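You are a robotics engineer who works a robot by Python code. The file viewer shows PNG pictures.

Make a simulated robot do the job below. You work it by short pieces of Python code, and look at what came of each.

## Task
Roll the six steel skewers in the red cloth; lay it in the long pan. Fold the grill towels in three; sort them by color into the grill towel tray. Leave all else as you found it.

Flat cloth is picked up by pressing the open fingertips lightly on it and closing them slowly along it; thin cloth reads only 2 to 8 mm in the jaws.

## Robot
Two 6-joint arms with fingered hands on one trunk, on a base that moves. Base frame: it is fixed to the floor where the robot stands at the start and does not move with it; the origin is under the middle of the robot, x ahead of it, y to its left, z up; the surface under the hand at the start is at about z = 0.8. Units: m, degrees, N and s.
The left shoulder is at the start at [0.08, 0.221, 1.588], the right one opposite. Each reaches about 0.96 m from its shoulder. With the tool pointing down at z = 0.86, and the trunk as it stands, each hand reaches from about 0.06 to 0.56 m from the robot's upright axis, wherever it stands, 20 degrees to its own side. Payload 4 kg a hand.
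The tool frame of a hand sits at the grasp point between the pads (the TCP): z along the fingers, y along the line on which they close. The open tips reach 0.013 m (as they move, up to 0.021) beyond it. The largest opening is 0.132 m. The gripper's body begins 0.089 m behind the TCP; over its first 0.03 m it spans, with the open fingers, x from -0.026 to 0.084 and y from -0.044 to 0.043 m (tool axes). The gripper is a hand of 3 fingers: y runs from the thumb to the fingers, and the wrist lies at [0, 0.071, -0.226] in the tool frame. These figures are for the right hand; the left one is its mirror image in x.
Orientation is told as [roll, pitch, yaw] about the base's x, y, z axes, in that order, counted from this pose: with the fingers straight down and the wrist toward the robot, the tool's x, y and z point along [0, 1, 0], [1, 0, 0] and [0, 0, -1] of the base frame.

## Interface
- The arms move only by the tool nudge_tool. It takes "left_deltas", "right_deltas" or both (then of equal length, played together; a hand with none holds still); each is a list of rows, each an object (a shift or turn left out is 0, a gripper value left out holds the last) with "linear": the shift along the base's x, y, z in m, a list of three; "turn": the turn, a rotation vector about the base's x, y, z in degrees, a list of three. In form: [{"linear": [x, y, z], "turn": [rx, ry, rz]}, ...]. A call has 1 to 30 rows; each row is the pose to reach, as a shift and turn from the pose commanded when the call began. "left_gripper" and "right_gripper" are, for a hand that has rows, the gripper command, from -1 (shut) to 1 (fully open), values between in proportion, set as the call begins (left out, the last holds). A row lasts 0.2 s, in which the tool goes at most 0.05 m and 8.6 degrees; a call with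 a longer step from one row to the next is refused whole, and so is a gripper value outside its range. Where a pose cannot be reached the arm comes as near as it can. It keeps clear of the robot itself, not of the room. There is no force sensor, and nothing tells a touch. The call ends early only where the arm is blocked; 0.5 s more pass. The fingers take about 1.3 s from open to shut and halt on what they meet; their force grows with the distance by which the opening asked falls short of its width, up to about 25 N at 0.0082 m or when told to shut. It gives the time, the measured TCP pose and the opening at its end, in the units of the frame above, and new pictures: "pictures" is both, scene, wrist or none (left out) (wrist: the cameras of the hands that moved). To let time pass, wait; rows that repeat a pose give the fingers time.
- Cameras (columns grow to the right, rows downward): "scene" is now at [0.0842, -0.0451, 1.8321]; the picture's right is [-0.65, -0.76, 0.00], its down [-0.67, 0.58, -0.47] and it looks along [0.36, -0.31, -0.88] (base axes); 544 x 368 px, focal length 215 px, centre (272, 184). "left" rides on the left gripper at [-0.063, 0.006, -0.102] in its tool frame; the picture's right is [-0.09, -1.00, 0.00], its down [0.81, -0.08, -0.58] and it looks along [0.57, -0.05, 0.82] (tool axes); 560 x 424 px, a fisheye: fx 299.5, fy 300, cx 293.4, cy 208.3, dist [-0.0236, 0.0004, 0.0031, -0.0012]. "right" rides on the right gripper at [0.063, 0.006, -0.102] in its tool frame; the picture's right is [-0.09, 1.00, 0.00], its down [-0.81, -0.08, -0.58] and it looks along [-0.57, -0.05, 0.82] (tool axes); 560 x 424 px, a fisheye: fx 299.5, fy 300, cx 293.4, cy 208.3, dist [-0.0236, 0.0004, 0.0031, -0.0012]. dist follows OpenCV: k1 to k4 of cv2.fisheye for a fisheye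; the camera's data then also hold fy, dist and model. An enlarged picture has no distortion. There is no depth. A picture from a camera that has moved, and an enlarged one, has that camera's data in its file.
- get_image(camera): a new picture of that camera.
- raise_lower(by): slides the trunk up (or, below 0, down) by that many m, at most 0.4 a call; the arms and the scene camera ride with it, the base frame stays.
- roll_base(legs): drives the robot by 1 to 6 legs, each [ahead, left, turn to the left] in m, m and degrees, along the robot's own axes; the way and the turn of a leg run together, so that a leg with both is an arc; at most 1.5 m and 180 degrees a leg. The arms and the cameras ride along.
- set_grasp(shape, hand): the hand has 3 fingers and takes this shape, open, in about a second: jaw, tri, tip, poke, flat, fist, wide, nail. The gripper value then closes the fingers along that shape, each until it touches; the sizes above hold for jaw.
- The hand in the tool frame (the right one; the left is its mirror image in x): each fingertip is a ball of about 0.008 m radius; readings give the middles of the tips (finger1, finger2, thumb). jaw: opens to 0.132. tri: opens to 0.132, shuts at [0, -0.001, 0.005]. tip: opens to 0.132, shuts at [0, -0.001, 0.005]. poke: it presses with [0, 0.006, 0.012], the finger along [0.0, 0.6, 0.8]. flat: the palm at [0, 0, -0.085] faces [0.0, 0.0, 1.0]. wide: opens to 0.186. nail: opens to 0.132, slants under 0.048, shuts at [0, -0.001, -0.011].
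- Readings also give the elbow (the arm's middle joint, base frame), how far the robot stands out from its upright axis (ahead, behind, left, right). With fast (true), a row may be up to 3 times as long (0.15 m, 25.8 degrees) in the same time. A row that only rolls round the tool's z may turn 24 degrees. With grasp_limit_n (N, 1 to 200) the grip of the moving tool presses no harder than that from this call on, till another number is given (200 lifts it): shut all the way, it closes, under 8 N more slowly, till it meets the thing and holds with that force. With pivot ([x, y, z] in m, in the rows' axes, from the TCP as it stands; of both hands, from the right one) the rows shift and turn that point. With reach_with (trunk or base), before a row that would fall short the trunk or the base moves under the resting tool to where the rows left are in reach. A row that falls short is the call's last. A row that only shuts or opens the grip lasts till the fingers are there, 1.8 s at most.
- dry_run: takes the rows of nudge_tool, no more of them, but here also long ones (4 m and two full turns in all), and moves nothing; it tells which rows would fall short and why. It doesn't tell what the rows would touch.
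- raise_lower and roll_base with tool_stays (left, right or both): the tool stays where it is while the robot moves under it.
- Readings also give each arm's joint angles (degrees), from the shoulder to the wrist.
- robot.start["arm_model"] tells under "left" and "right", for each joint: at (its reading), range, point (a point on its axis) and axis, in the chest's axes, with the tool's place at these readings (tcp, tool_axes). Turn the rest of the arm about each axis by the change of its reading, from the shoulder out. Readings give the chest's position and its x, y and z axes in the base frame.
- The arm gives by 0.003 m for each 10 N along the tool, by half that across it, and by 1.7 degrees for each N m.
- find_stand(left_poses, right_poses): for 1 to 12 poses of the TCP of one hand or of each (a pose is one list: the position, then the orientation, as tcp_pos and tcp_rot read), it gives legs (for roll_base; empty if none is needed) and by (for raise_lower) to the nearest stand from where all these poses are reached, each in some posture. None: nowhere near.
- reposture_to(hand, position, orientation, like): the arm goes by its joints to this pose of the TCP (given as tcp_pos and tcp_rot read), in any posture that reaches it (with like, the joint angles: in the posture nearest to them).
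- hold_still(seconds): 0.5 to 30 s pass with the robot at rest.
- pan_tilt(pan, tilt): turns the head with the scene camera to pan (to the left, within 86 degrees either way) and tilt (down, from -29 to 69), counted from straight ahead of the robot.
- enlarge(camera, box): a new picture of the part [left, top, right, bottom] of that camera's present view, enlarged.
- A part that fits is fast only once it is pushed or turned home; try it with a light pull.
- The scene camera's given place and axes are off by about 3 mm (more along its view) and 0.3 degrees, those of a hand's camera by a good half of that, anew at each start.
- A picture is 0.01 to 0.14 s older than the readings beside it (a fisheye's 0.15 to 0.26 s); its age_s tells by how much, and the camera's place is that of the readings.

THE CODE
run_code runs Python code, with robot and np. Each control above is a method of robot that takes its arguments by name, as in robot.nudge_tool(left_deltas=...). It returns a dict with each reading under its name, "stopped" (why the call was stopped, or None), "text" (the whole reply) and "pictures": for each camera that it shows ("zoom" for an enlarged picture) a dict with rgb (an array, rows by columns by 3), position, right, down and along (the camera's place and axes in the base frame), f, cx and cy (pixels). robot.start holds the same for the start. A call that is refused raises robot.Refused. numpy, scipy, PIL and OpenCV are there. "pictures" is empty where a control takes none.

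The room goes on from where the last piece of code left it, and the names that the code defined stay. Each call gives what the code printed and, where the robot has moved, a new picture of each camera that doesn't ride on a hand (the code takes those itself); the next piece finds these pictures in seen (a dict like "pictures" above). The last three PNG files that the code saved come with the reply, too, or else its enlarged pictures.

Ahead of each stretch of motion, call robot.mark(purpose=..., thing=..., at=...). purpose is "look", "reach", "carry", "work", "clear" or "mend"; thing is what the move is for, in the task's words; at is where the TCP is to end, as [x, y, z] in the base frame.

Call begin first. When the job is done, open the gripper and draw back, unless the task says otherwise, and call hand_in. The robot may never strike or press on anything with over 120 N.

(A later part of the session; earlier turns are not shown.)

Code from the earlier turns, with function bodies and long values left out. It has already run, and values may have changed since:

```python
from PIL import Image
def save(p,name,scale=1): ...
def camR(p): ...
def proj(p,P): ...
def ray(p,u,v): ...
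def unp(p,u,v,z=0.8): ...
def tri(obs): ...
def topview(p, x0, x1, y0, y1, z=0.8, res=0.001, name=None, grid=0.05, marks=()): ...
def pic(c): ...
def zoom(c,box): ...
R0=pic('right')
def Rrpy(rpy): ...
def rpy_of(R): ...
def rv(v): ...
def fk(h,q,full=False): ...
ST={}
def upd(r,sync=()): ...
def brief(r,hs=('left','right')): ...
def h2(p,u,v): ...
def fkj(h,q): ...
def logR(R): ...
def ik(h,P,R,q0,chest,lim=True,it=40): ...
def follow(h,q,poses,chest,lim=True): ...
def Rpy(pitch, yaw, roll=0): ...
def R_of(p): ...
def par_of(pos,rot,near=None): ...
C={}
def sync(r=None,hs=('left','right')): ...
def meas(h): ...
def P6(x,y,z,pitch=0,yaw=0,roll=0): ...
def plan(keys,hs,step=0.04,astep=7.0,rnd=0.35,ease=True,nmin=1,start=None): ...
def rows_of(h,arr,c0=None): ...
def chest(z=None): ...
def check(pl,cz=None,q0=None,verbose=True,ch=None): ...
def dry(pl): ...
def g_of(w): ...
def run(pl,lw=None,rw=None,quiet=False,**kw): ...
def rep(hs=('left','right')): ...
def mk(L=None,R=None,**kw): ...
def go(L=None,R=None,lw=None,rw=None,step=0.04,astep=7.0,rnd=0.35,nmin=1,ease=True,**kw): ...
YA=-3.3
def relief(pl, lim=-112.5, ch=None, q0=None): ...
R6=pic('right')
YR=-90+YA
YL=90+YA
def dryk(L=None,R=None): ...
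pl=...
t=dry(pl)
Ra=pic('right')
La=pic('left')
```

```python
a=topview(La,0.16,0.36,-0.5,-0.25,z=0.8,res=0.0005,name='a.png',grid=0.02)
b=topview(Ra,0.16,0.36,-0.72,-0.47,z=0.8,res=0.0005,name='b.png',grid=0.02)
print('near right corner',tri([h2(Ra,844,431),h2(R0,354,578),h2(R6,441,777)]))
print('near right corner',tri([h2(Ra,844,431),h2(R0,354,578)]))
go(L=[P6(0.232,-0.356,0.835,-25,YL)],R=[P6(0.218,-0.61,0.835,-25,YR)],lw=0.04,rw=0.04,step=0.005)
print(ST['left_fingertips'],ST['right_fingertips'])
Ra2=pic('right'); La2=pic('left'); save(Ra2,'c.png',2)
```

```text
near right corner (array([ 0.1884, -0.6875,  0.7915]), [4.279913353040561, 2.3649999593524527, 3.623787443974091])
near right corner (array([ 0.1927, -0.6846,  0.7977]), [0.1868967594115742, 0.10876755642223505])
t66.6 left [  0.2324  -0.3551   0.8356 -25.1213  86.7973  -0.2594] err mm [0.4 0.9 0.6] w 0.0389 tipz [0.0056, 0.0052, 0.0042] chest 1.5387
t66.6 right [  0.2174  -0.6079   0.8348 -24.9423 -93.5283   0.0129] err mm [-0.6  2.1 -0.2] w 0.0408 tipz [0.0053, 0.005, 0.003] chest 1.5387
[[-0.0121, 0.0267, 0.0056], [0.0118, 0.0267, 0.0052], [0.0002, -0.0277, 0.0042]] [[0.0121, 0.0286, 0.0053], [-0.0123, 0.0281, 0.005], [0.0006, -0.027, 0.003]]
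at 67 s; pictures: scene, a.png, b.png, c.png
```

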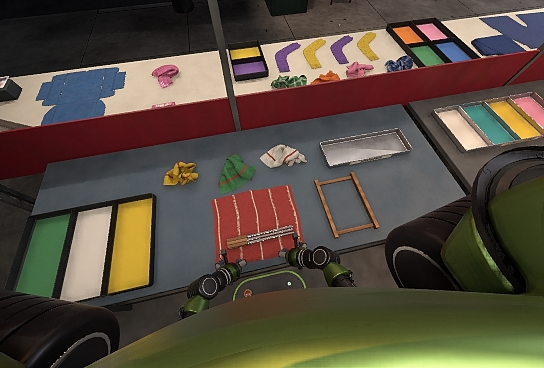

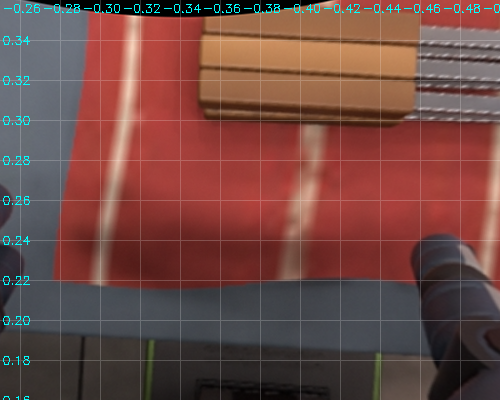

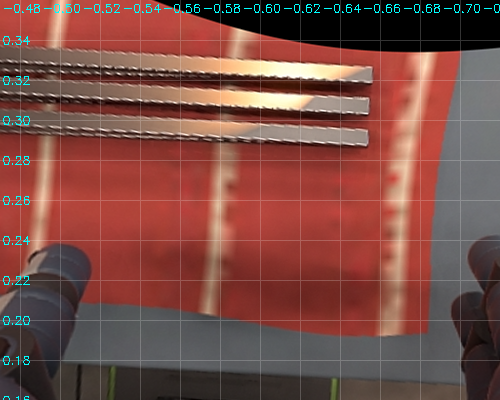

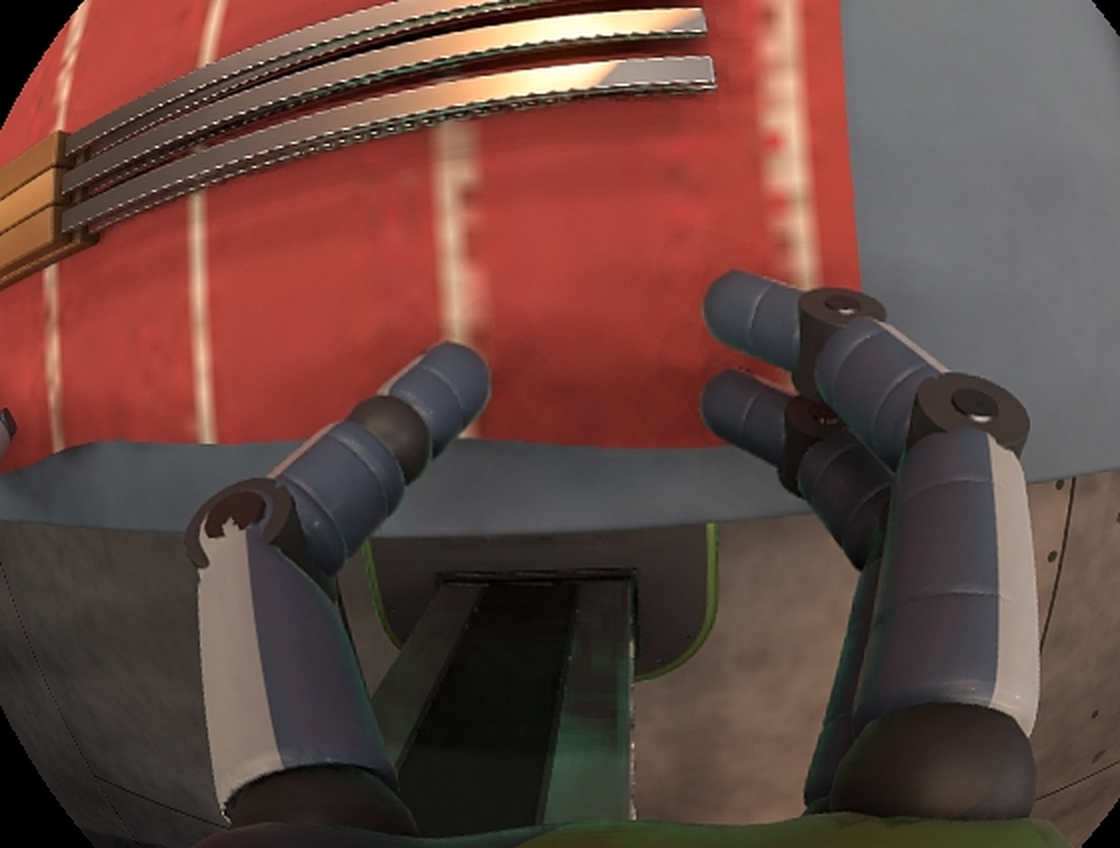

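```python
pl=mk(L=[P6(0.231,-0.356,0.824,0,YL),P6(0.231,-0.356,0.8095,0,YL)],R=[P6(0.2125,-0.611,0.824,0,YR),P6(0.2125,-0.611,0.8095,0,YR)],step=0.006,rnd=0.3)
t=dry(pl); print(t); assert 'short' not in t
run(pl)
print(ST['left_fingertips'],ST['right_fingertips'])
Ra3=pic('right'); La3=pic('left'); save(Ra3,'a.png',1.5); save(La3,'b.png',1.5)
```

```text
every row is in reach
left fingertips at the last pose, as now bent (base frame): [[0.245, -0.329, 0.804], [0.221, -0.328, 0.804], [0.23, -0.383, 0.805]]
right fingertips at the last pose, as now bent (base frame): [[0.223, -0.639, 0.804], [0.199, -0.637, 0.804], [0.214, -0.583, 0.806]]
t68.4 left [ 0.2323 -0.3565  0.8141  0.     86.8    -0.    ] err mm [ 1.3 -0.5  4.6] w 0.0408 tipz [0.0052, 0.0042, 0.0043] chest 1.5383
t68.4 right [  0.2137  -0.609    0.8137  -0.1058 -93.4      0.0939] err mm [1.2 2.  4.2] w 0.0410 tipz [0.0053, 0.005, 0.0044] chest 1.5383
[[-0.0119, 0.0287, 0.0052], [0.0123, 0.0277, 0.0042], [-0.0001, -0.0292, 0.0043]] [[0.0121, 0.0286, 0.0053], [-0.0123, 0.0281, 0.005], [0.0, -0.0288, 0.0044]]
at 68 s; pictures: scene, a.png, b.png
```

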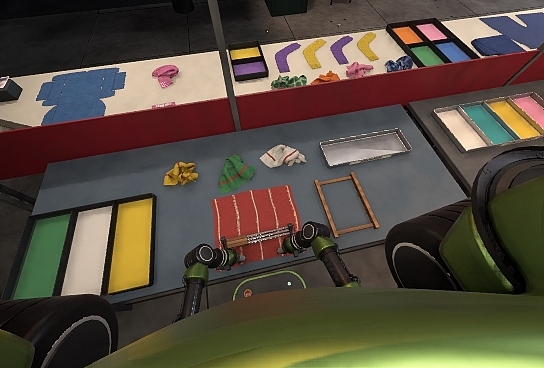

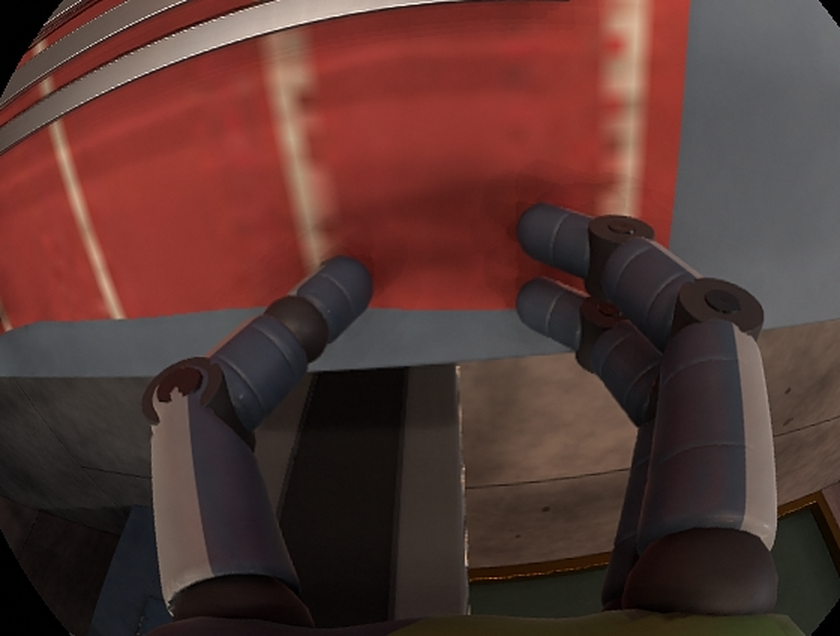

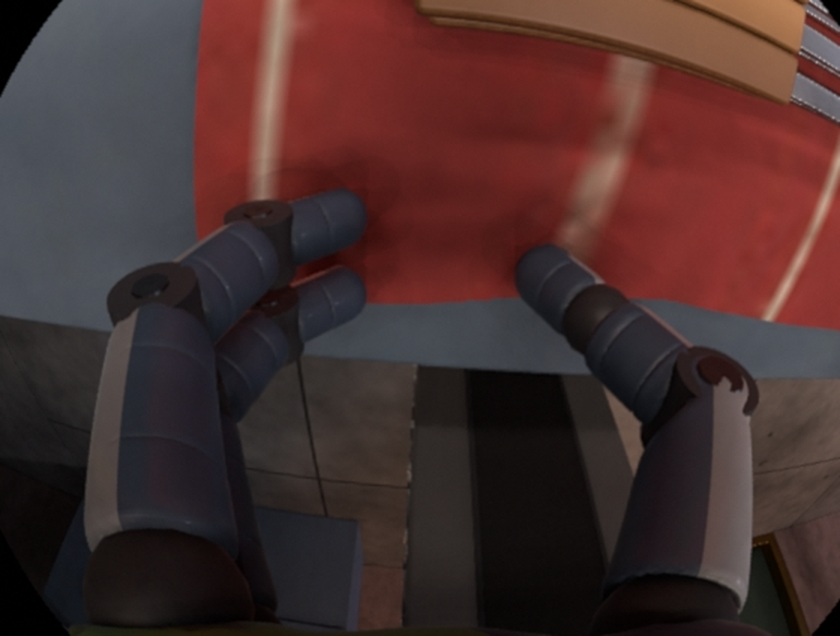

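```python
robot.mark(purpose='work',thing='red cloth',at=[0.2125,-0.611,0.812])
l=C['left'].copy(); r_=C['right'].copy(); l[2]=r_[2]=0.8115
go(L=[l],R=[r_],lw=0,rw=0,grasp_limit_n=7.5,nmin=6)
print(ST['left_fingertips'],ST['right_fingertips'])
def wr(s=1.25,name='a.png'):
    global Lp,Rp
    Lp=pic('left');Rp=pic('right')
    im=Image.fromarray(np.hstack([Lp['rgb'],Rp['rgb']])); im.resize((int(im.width*s),int(im.height*s)),Image.LANCZOS).save(name)
wr(1.4)
```

```text
t70.3 left [ 0.233  -0.3552  0.8155 -0.0775 86.8001 -0.405 ] err mm [2.  0.8 4. ] w 0.0163 tipz [0.0051, 0.0042, 0.0035] chest 1.5379
t70.3 right [  0.2133  -0.6102   0.8131   0.082  -93.4      0.3054] err mm [0.8 0.8 1.6] w 0.0178 tipz [0.0046, 0.0044, 0.0037] chest 1.5379
[[-0.0122, 0.0051, 0.0051], [0.012, 0.0076, 0.0042], [-0.0001, -0.0264, 0.0035]] [[0.0119, 0.0054, 0.0046], [-0.0115, 0.0061, 0.0044], [-0.0001, -0.0282, 0.0037]]
at 71 s; pictures: scene, a.png
```

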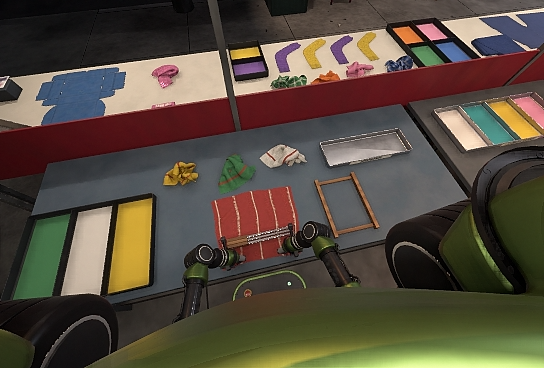

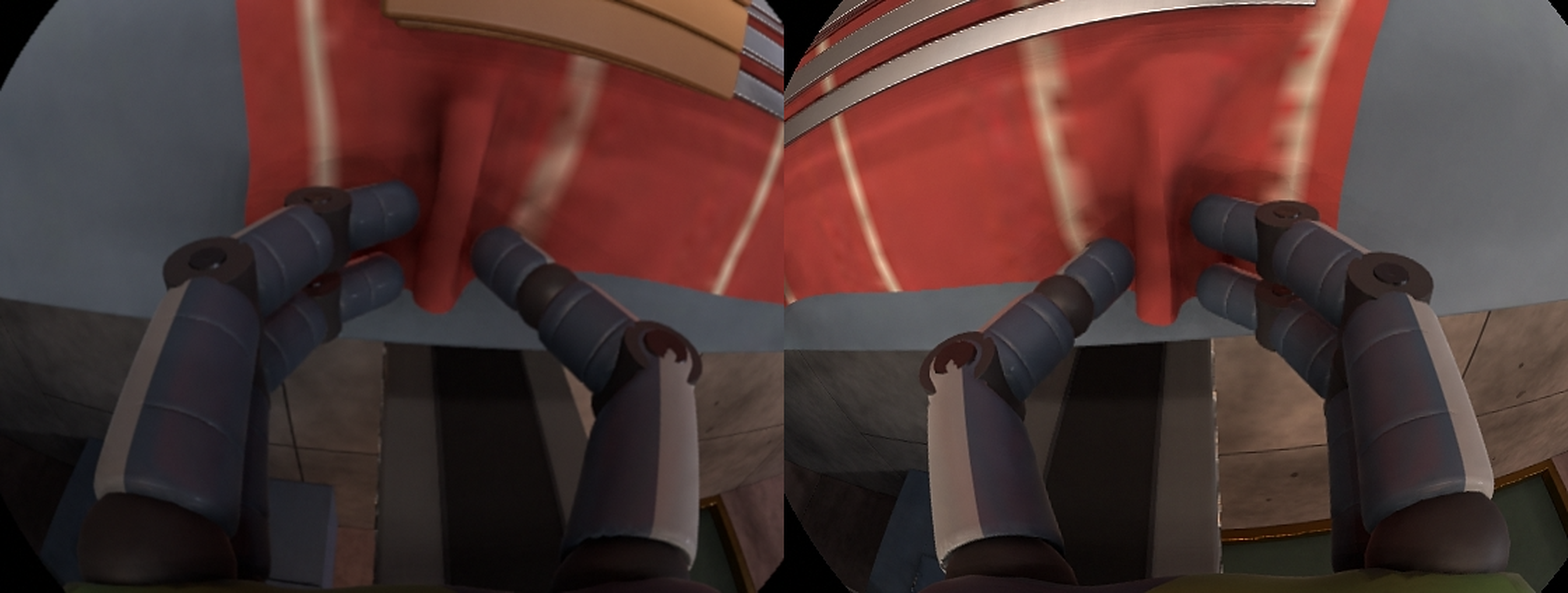

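```python
l=C['left'].copy(); r_=C['right'].copy(); l[2]=0.8125; r_[2]=0.8125
go(L=[l],R=[r_],lw=0,rw=0,grasp_limit_n=200,nmin=4)
print(ST['left_fingertips'],ST['right_fingertips'])
wr(1.4)
```

```text
t72.8 left [ 0.2317 -0.3559  0.812   0.1166 86.8    -0.294 ] err mm [ 0.7  0.1 -0.5] w 0.0068 tipz [0.0023, 0.0017, 0.0022] chest 1.5372
t72.8 right [  0.2123  -0.6083   0.8125   0.0941 -93.3      0.1056] err mm [-0.2  2.7  0. ] w 0.0064 tipz [0.0006, 0.0012, 0.0016] chest 1.5372
[[-0.0115, -0.0063, 0.0023], [0.0119, -0.0056, 0.0017], [0.0004, -0.0181, 0.0022]] [[0.0119, -0.0073, 0.0006], [-0.0127, -0.0074, 0.0012], [-0.0001, -0.0181, 0.0016]]
at 73 s; pictures: scene, a.png
```

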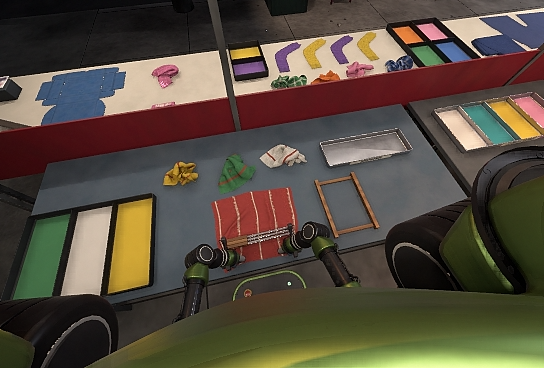

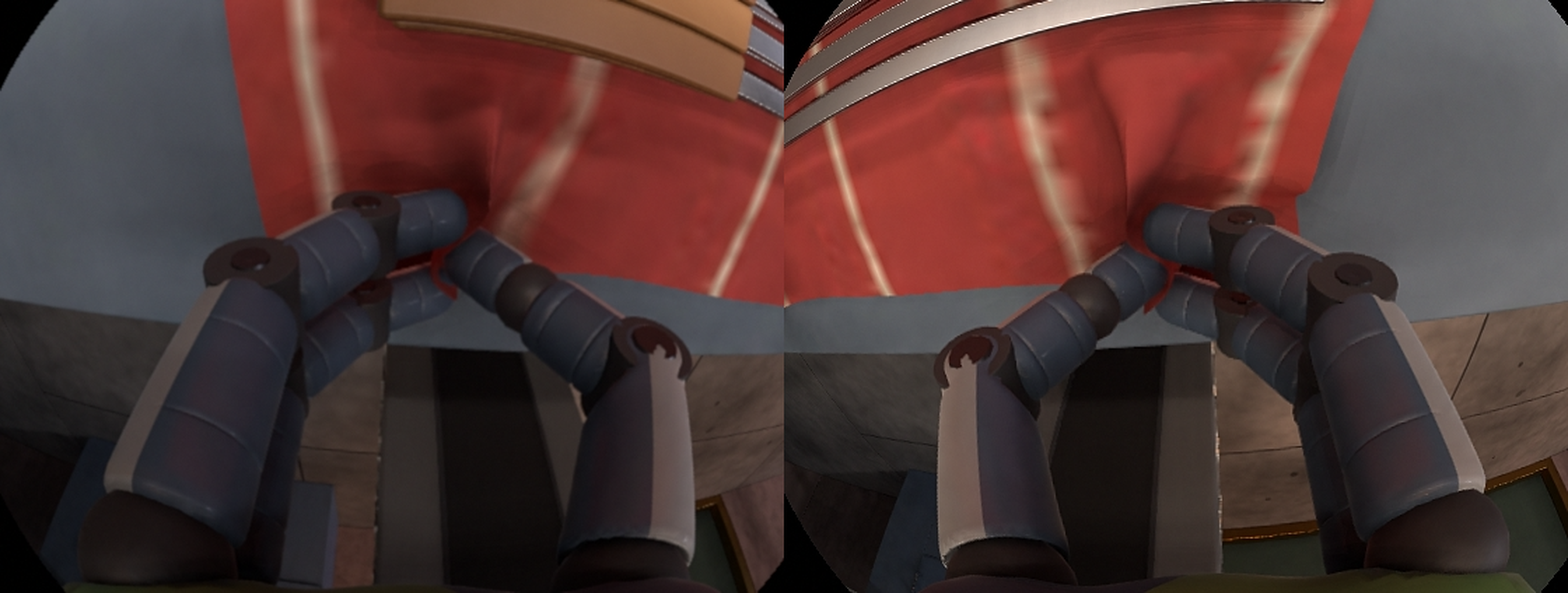

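```python
robot.mark(purpose='work',thing='red cloth',at=[0.337,-0.615,0.83])
pl=mk(L=[P6(0.236,-0.357,0.833,3,YL),P6(0.258,-0.358,0.855,12,YL),P6(0.295,-0.360,0.860,28,YL),P6(0.324,-0.362,0.843,42,YL)],
      R=[P6(0.218,-0.611,0.836,3,YR),P6(0.246,-0.612,0.862,12,YR),P6(0.298,-0.615,0.864,28,YR),P6(0.335,-0.617,0.834,42,YR)],step=0.015,astep=5)
t=dry(pl); print(t); assert 'short' not in t
run(pl); wr(1.4)
def sz(x0,x1,y0,y1,z=0.8,name='b.png',res=0.0006,top=True,grid=0.05,marks=(),s=2):
    global Zs
    S=pic('scene'); uv=proj(S,[[x,y,z] for x in(x0,x1) for y in (y0,y1)])
    lo=np.maximum(uv.min(0)-2,0); hi=np.minimum(uv.max(0)+2,[544,368])
    Zs=zoom('scene',[lo[0],lo[1],hi[0],hi[1]])
    if top: topview(Zs,x0,x1,y0,y1,z=z,res=res,name=name,grid=grid,marks=marks)
    else: save(Zs,name,s)
    return Zs
sz(0.16,0.6,-0.76,-0.24)
```

```text
every row is in reach
left fingertips at the last pose, as now bent (base frame): [[0.332, -0.368, 0.833], [0.314, -0.366, 0.85], [0.322, -0.379, 0.842]]
right fingertips at the last pose, as now bent (base frame): [[0.343, -0.61, 0.825], [0.326, -0.608, 0.841], [0.334, -0.598, 0.832]]
t75.8 left [ 0.3235 -0.3621  0.8418 42.1509 86.7646 -0.1295] err mm [-0.5 -0.1 -1.2] w 0.0065 tipz [0.0023, 0.0017, 0.0022] chest 1.5374
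t75.8 right [  0.3348  -0.6142   0.8336  42.2465 -93.3756   0.0688] err mm [-0.2  2.8 -0.4] w 0.0059 tipz [0.0016, 0.0012, 0.002] chest 1.5374
at 77 s; pictures: scene, a.png, b.png
```

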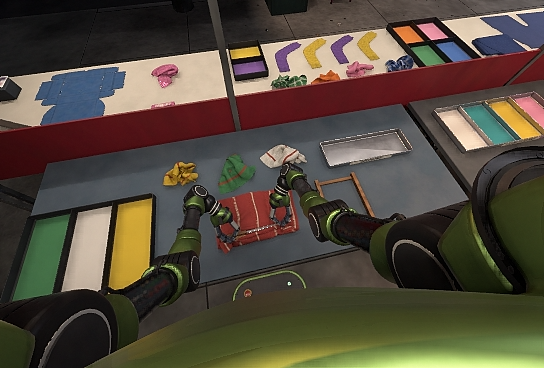

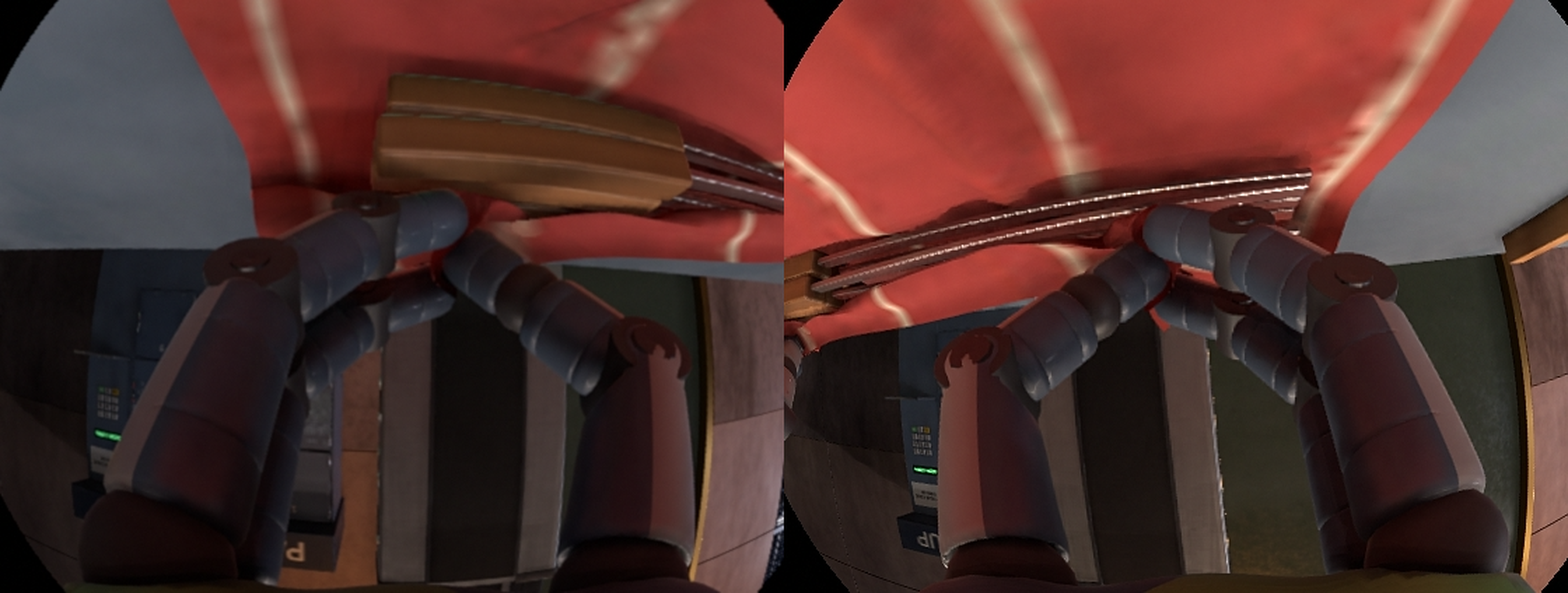

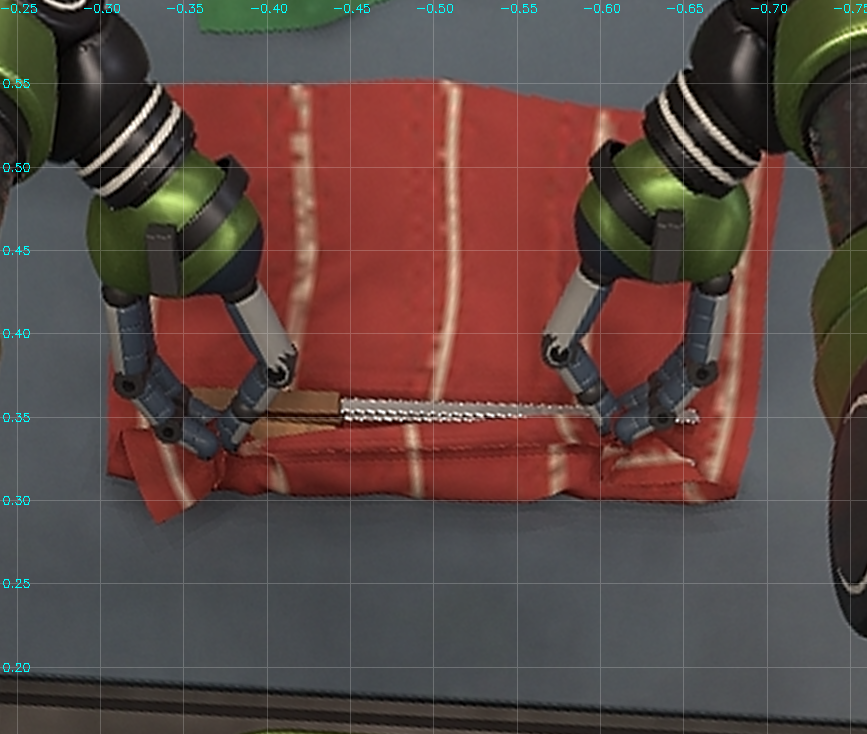

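```python
zl=zoom('left',[130,0,560,260]); save(zl,'a.png',1.8)
zr=zoom('right',[0,20,460,280]); save(zr,'b.png',1.8)
sz(0.27,0.42,-0.72,-0.28,z=0.81,res=0.0003,name='c.png',grid=0.02)
```

```text
at 78 s; pictures: a.png, b.png, c.png
```

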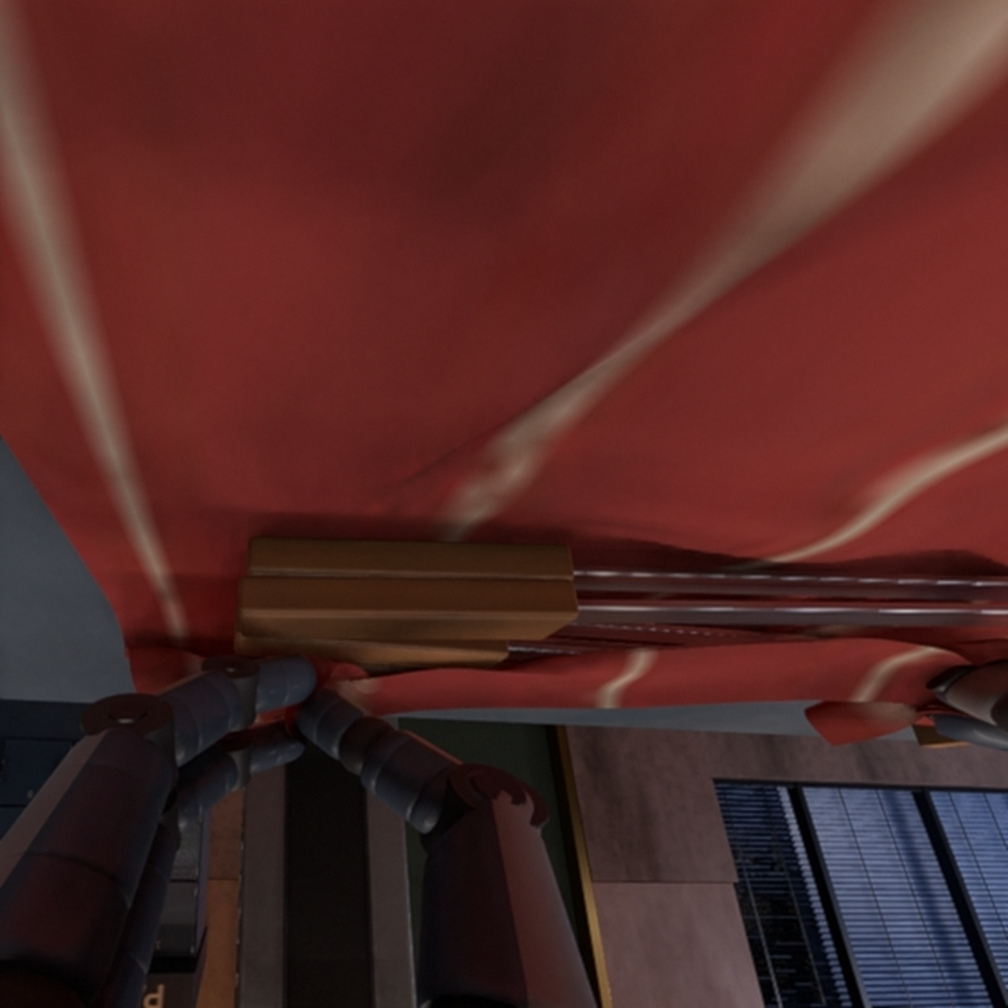

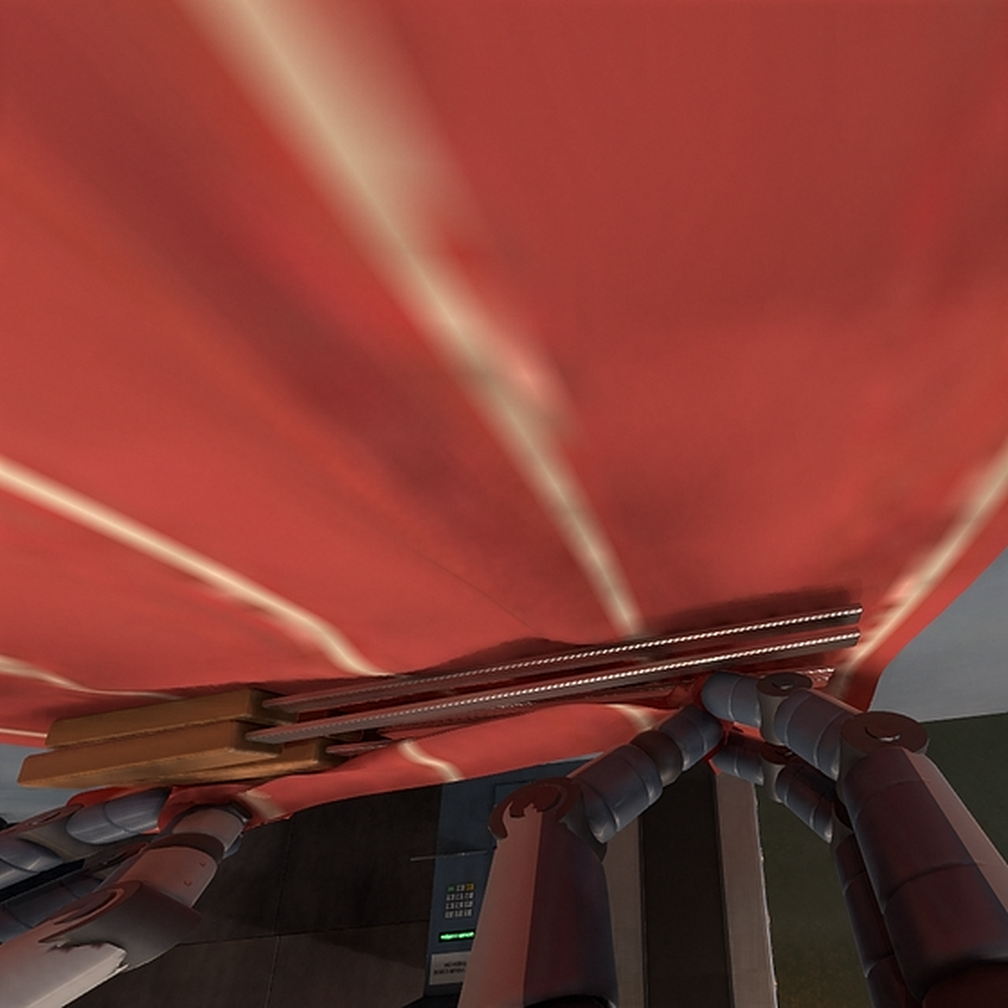

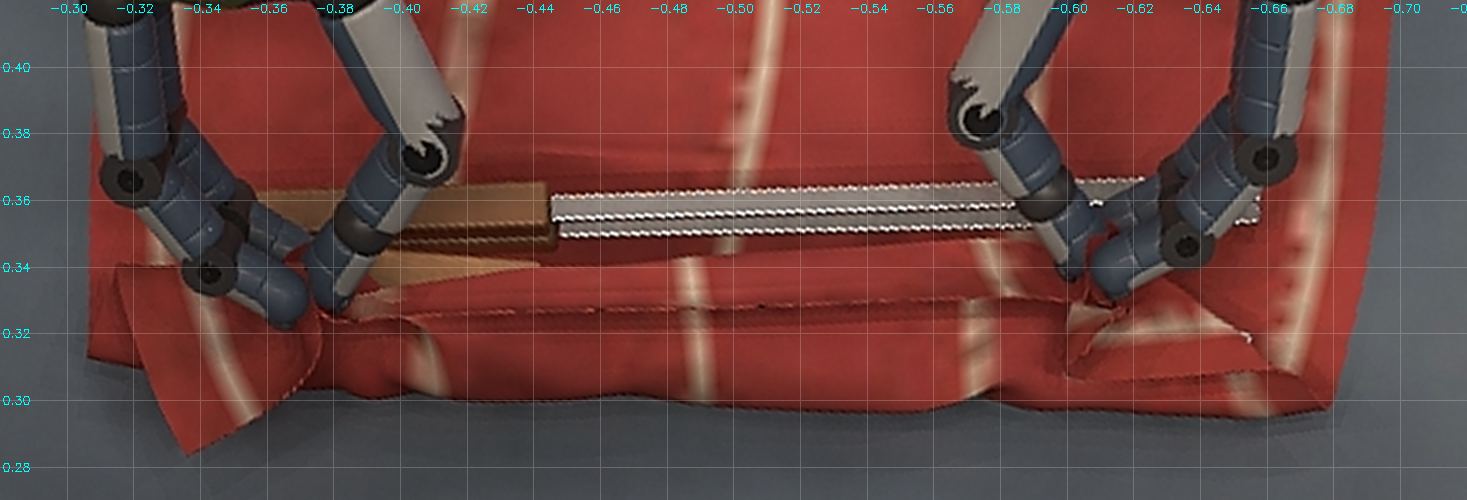

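```python
pl=mk(L=[P6(0.335,-0.362,0.848,42,YL),P6(0.375,-0.364,0.848,42,YL),P6(0.382,-0.364,0.843,42,YL)],
      R=[P6(0.345,-0.617,0.841,42,YR),P6(0.376,-0.618,0.841,42,YR),P6(0.383,-0.618,0.834,42,YR)],step=0.008,astep=5)
t=dry(pl); print(t); assert 'short' not in t
run(pl); wr(1.4)
sz(0.27,0.58,-0.72,-0.28,z=0.81,res=0.0004,name='c.png',grid=0.02)
```

```text
right hand would fall short: row 8, 9 (row 8: the arm is stretched; short by 0.006 m and 0.0 degrees; the last pose is in reach with the trunk moved by -0.1 m; with reach_with the robot looks for a place from which the rows are in reach)
left fingertips at the last pose, as now bent (base frame): [[0.39, -0.37, 0.833], [0.372, -0.368, 0.85], [0.38, -0.381, 0.842]]
right fingertips at the last pose, as now bent (base frame): [[0.391, -0.612, 0.824], [0.374, -0.609, 0.841], [0.382, -0.6, 0.832]]
Traceback (most recent call last):
  File "code34", line 4, in <module>
    t=dry(pl); print(t); assert 'short' not in t
                                ^^^^^^^^^^^^^^^^
AssertionError
at 78 s; pictures: scene
```

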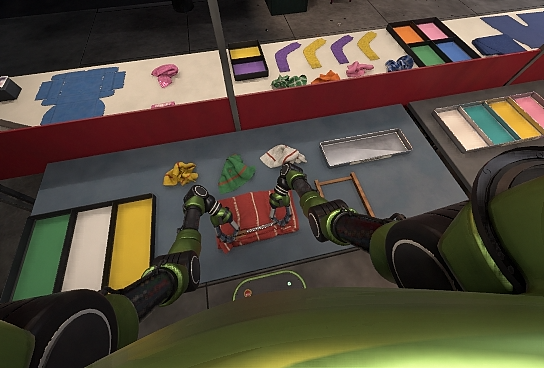

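```python
print(check(pl,cz=1.48))
upd(robot.raise_lower(by=-0.058,tool_stays='both')); print(ST['stopped']); rep(); sync()
pl=mk(L=[P6(0.335,-0.362,0.848,42,YL),P6(0.375,-0.364,0.848,42,YL),P6(0.382,-0.364,0.843,42,YL)],
      R=[P6(0.345,-0.615,0.841,42,YR),P6(0.376,-0.616,0.841,42,YR),P6(0.383,-0.616,0.835,42,YR)],step=0.008,astep=5)
t=dry(pl); print(t); assert 'short' not in t
run(pl); wr(1.4)
sz(0.27,0.58,-0.72,-0.28,z=0.81,res=0.0004,name='c.png',grid=0.02)
```

```text
left n 9 bad [] min [  -2.    9.    0.   55.   47. -111.  109.] max [  -2.   19.    0.   70.   48. -108.  113.] maxstep 3.0
right n 9 bad [] min [  -4.   15.    0.   46.   42. -109.  107.] max [  -4.   24.    0.   61.   43. -105.  111.] maxstep 4.0
{'left': array([  -1.8484,   18.8264,    0.    ,   55.1928,   46.5763, -107.9148,  109.3152]), 'right': array([  -3.6315,   24.0985,    0.    ,   46.241 ,   41.6139, -105.1284,  107.1155])}
None
t79.1 left [ 0.3249 -0.3627  0.8428 42.1506 86.8995 -0.2201] err mm [ 0.9 -0.7 -0.2] w 0.0065 tipz [0.0023, 0.0017, 0.0022] chest 1.4817
t79.1 right [  0.3367  -0.6154   0.8312  42.1423 -93.3702   0.1608] err mm [ 1.7  1.6 -2.8] w 0.0059 tipz [0.0016, 0.0012, 0.002] chest 1.4817
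every row is in reach
left fingertips at the last pose, as now bent (base frame): [[0.388, -0.369, 0.833], [0.371, -0.368, 0.85], [0.379, -0.38, 0.842]]
right fingertips at the last pose, as now bent (base frame): [[0.389, -0.611, 0.827], [0.372, -0.609, 0.844], [0.381, -0.599, 0.835]]
t81.4 left [ 0.3827 -0.3629  0.8421 42.2509 86.6244 -0.0311] err mm [ 0.7  1.1 -0.9] w 0.0065 tipz [0.0023, 0.0017, 0.0015] chest 1.4809
t81.4 right [  0.3812  -0.6155   0.837   42.3461 -93.5163   0.1679] err mm [-1.8  0.5  2. ] w 0.0059 tipz [0.0016, 0.0012, 0.002] chest 1.4809
at 82 s; pictures: scene, a.png, c.png
```

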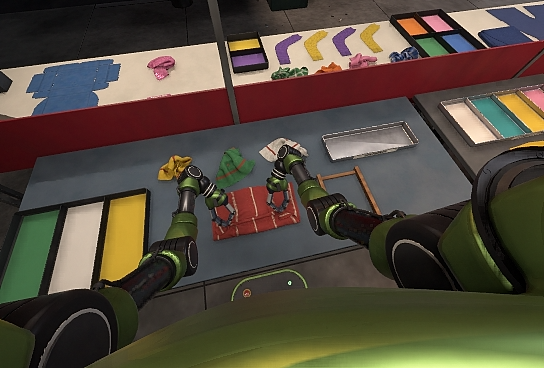

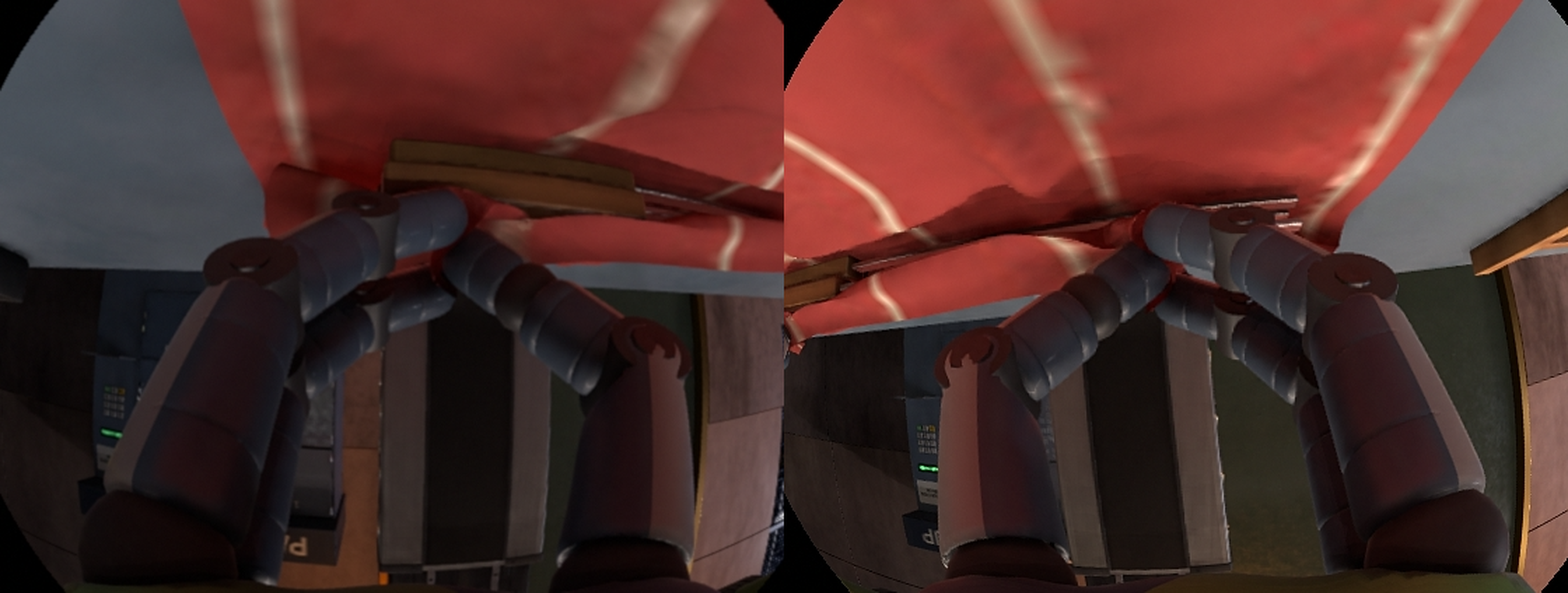

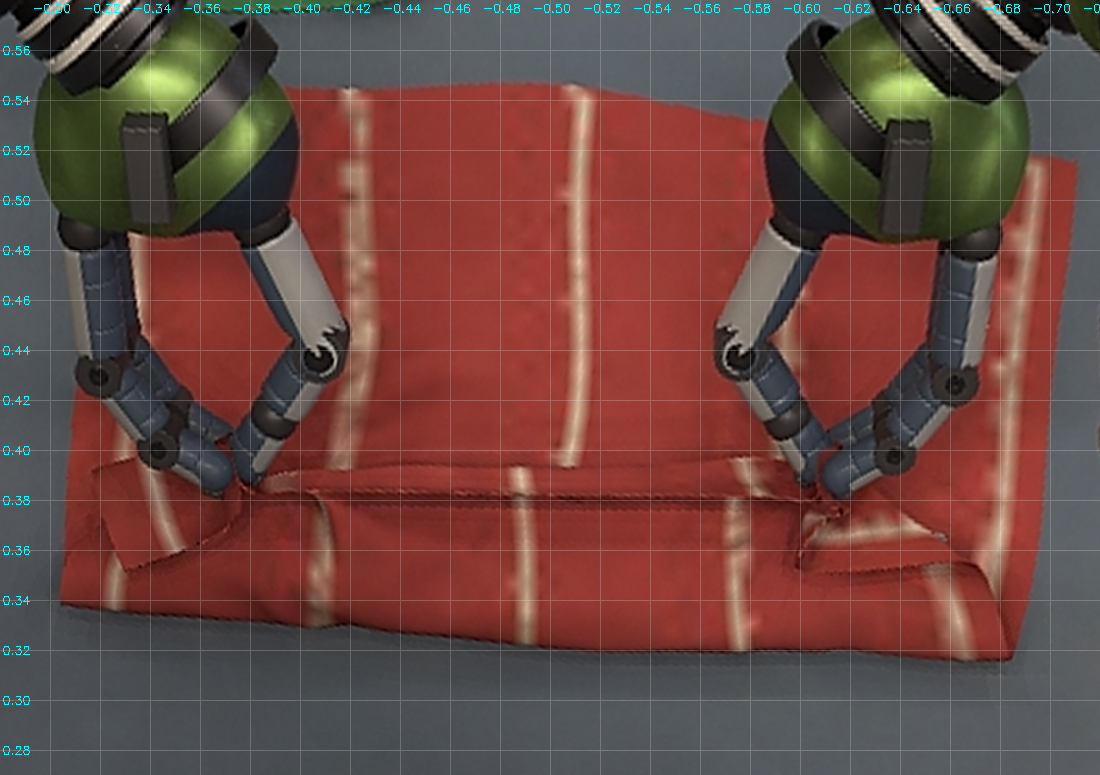

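```python
def hs(p,u,v,s=1.4,off=0): return ((u-off+0.5)/s-0.5,(v+0.5)/s-0.5)
print(unp(Lp,*hs(Lp,393,141),0.801),unp(Lp,*hs(Lp,633,174),0.801))
print(unp(Rp,*hs(Rp,1297,199,off=784),0.803),unp(Rp,*hs(Rp,850,258,off=784),0.801))
zl=zoom('left',[170,40,520,220]); save(zl,'a.png',1.8)
zr=zoom('right',[0,80,420,260]); save(zr,'b.png',1.8)
```

```text
[ 0.3821 -0.3541  0.801 ] [ 0.3749 -0.4448  0.801 ]
[ 0.346 -0.655  0.803] [ 0.3683 -0.441   0.801 ]
at 82 s; pictures: a.png, b.png
```

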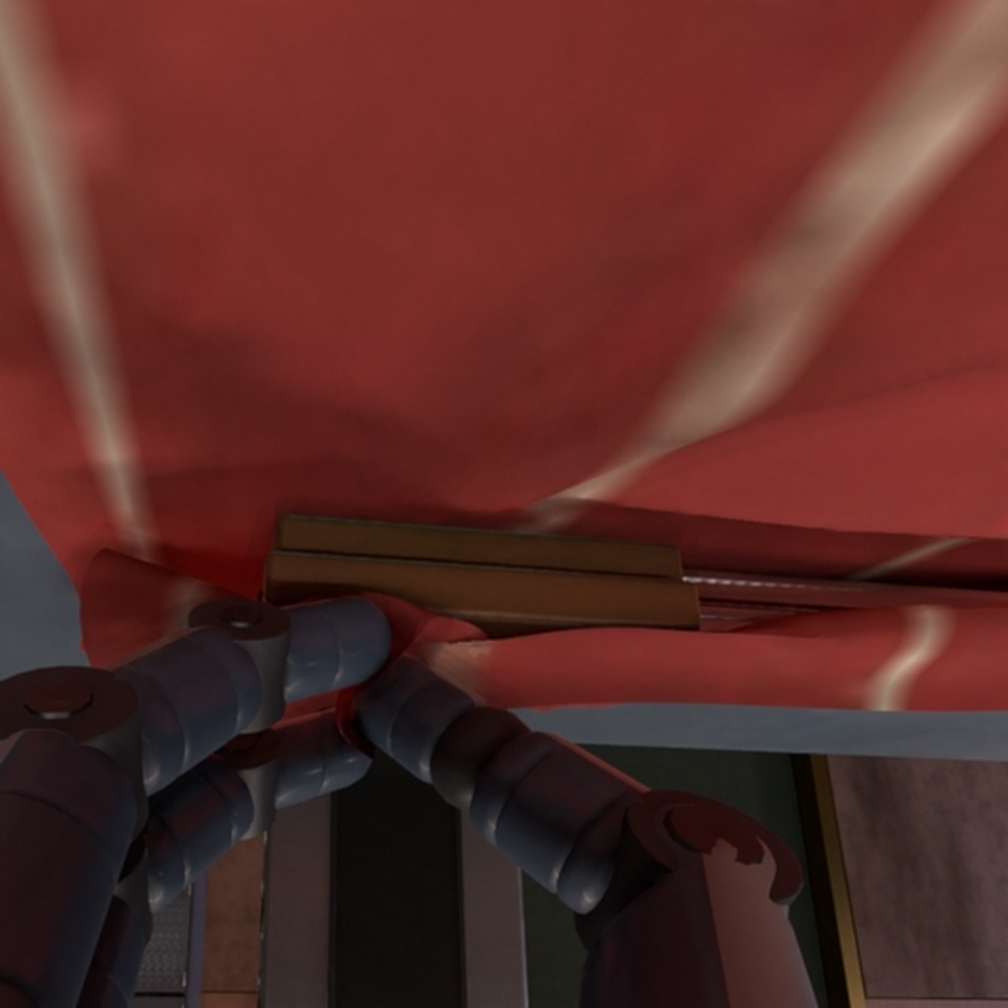

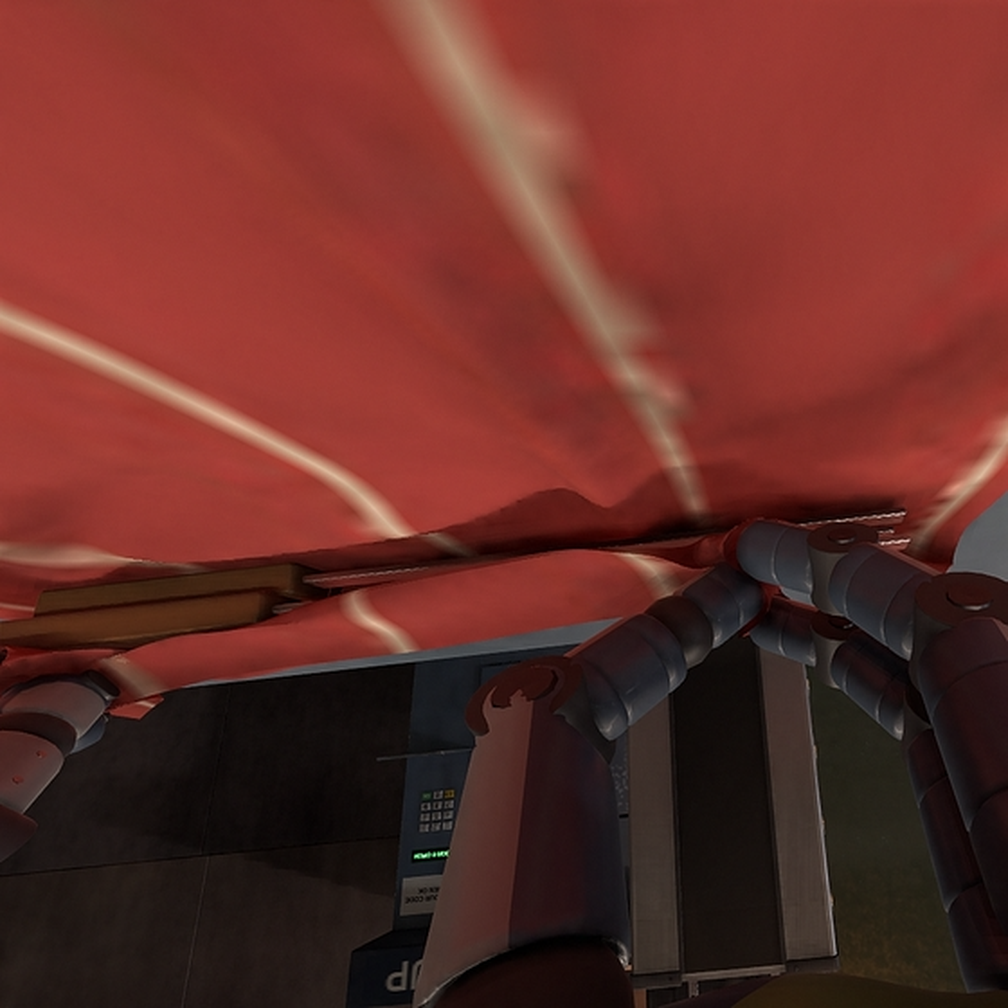

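```python
go(L=[P6(0.386,-0.362,0.838,44,YL)],R=[P6(0.384,-0.617,0.826,44,YR)],step=0.005)
robot.mark(purpose='clear',thing='red cloth',at=[0.42,-0.617,0.86])
go(L=[C['left']],R=[C['right']],lw=0.05,rw=0.05)
wr(1.4)
sz(0.27,0.58,-0.72,-0.28,z=0.81,res=0.0004,name='c.png',grid=0.02)
```

```text
t82.7 left [ 0.3868 -0.3612  0.8377 44.0581 87.0802 -0.5704] err mm [ 0.8  0.8 -0.3] w 0.0065 tipz [0.0023, 0.0017, 0.0015] chest 1.4809
t82.7 right [  0.3846  -0.6163   0.8275  44.247  -93.6278   0.2307] err mm [0.6 0.7 1.5] w 0.0058 tipz [0.0016, 0.0012, 0.002] chest 1.4809
t85.2 left [ 0.3846 -0.3601  0.8376 43.9559 86.8072 -0.2847] err mm [-1.4  1.9 -0.4] w 0.0503 tipz [0.0053, 0.0044, 0.0038] chest 1.4809
t85.2 right [  0.383   -0.6179   0.829   44.2515 -93.6278   0.1308] err mm [-1.  -0.9  3. ] w 0.0506 tipz [0.0044, 0.0051, 0.004] chest 1.4809
at 86 s; pictures: scene, a.png, c.png
```

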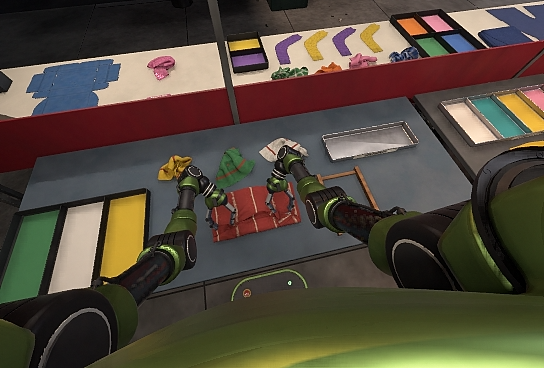

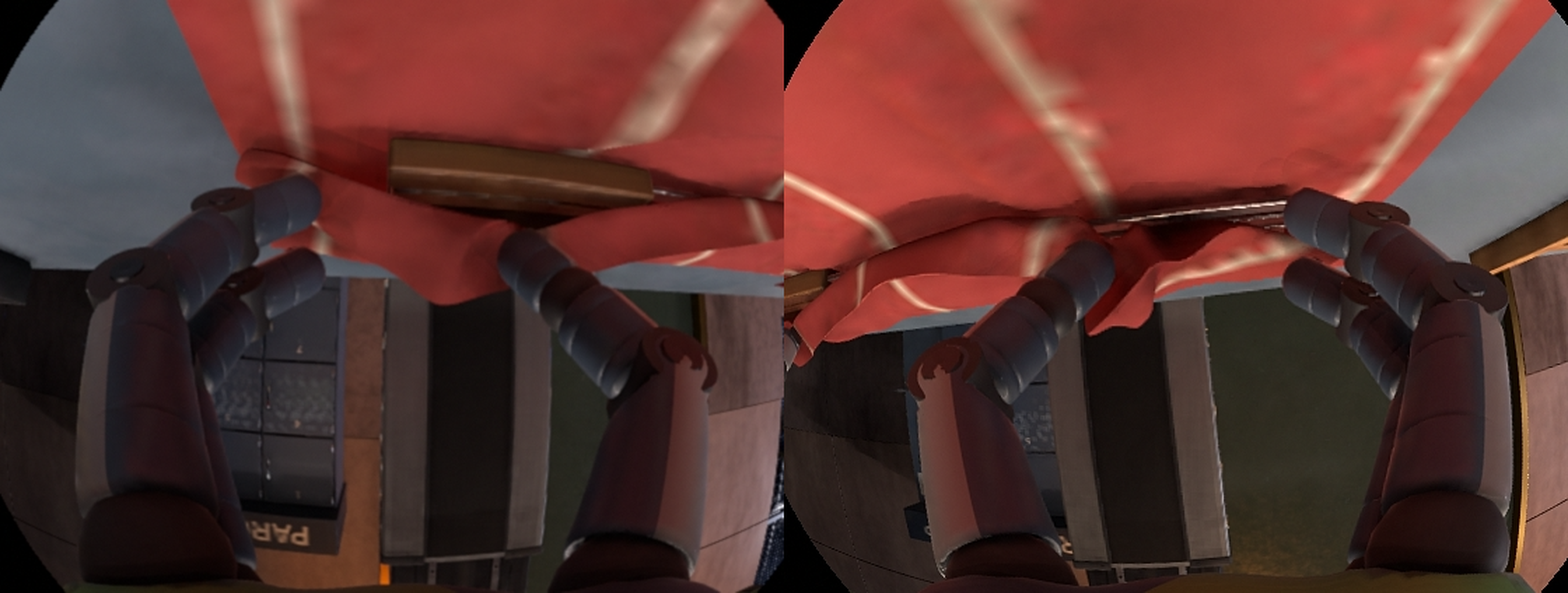

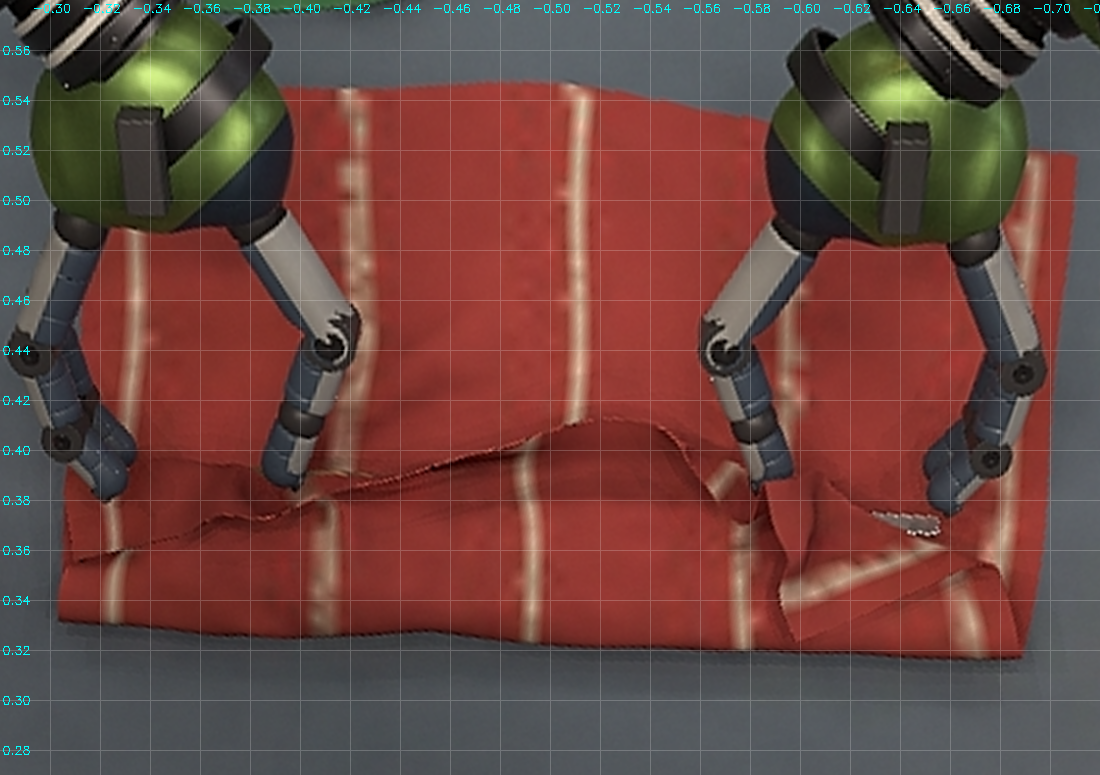

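```python
pl=mk(L=[P6(0.42,-0.362,0.85,35,YL),P6(0.45,-0.364,0.875,15,YL)],R=[P6(0.42,-0.618,0.845,35,YR),P6(0.45,-0.62,0.875,15,YR)],step=0.025)
t=dry(pl); print(t); assert 'short' not in t
run(pl); wr(1.4)
sz(0.27,0.58,-0.72,-0.28,z=0.81,res=0.0004,name='c.png',grid=0.02)
```

```text
every row is in reach
left fingertips at the last pose, as now bent (base frame): [[0.461, -0.329, 0.866], [0.438, -0.329, 0.872], [0.446, -0.396, 0.871]]
right fingertips at the last pose, as now bent (base frame): [[0.457, -0.654, 0.87], [0.434, -0.653, 0.876], [0.449, -0.587, 0.873]]
t87.4 left [ 0.448  -0.3611  0.875  15.0208 86.7905  0.0314] err mm [-2.   2.9  0. ] w 0.0503 tipz [0.0053, 0.0044, 0.0038] chest 1.4809
t87.4 right [  0.4491  -0.6204   0.8766  15.2319 -93.5234  -0.075 ] err mm [-0.9 -0.4  1.6] w 0.0506 tipz [0.0044, 0.0051, 0.004] chest 1.4809
at 87 s; pictures: scene, a.png, c.png
```

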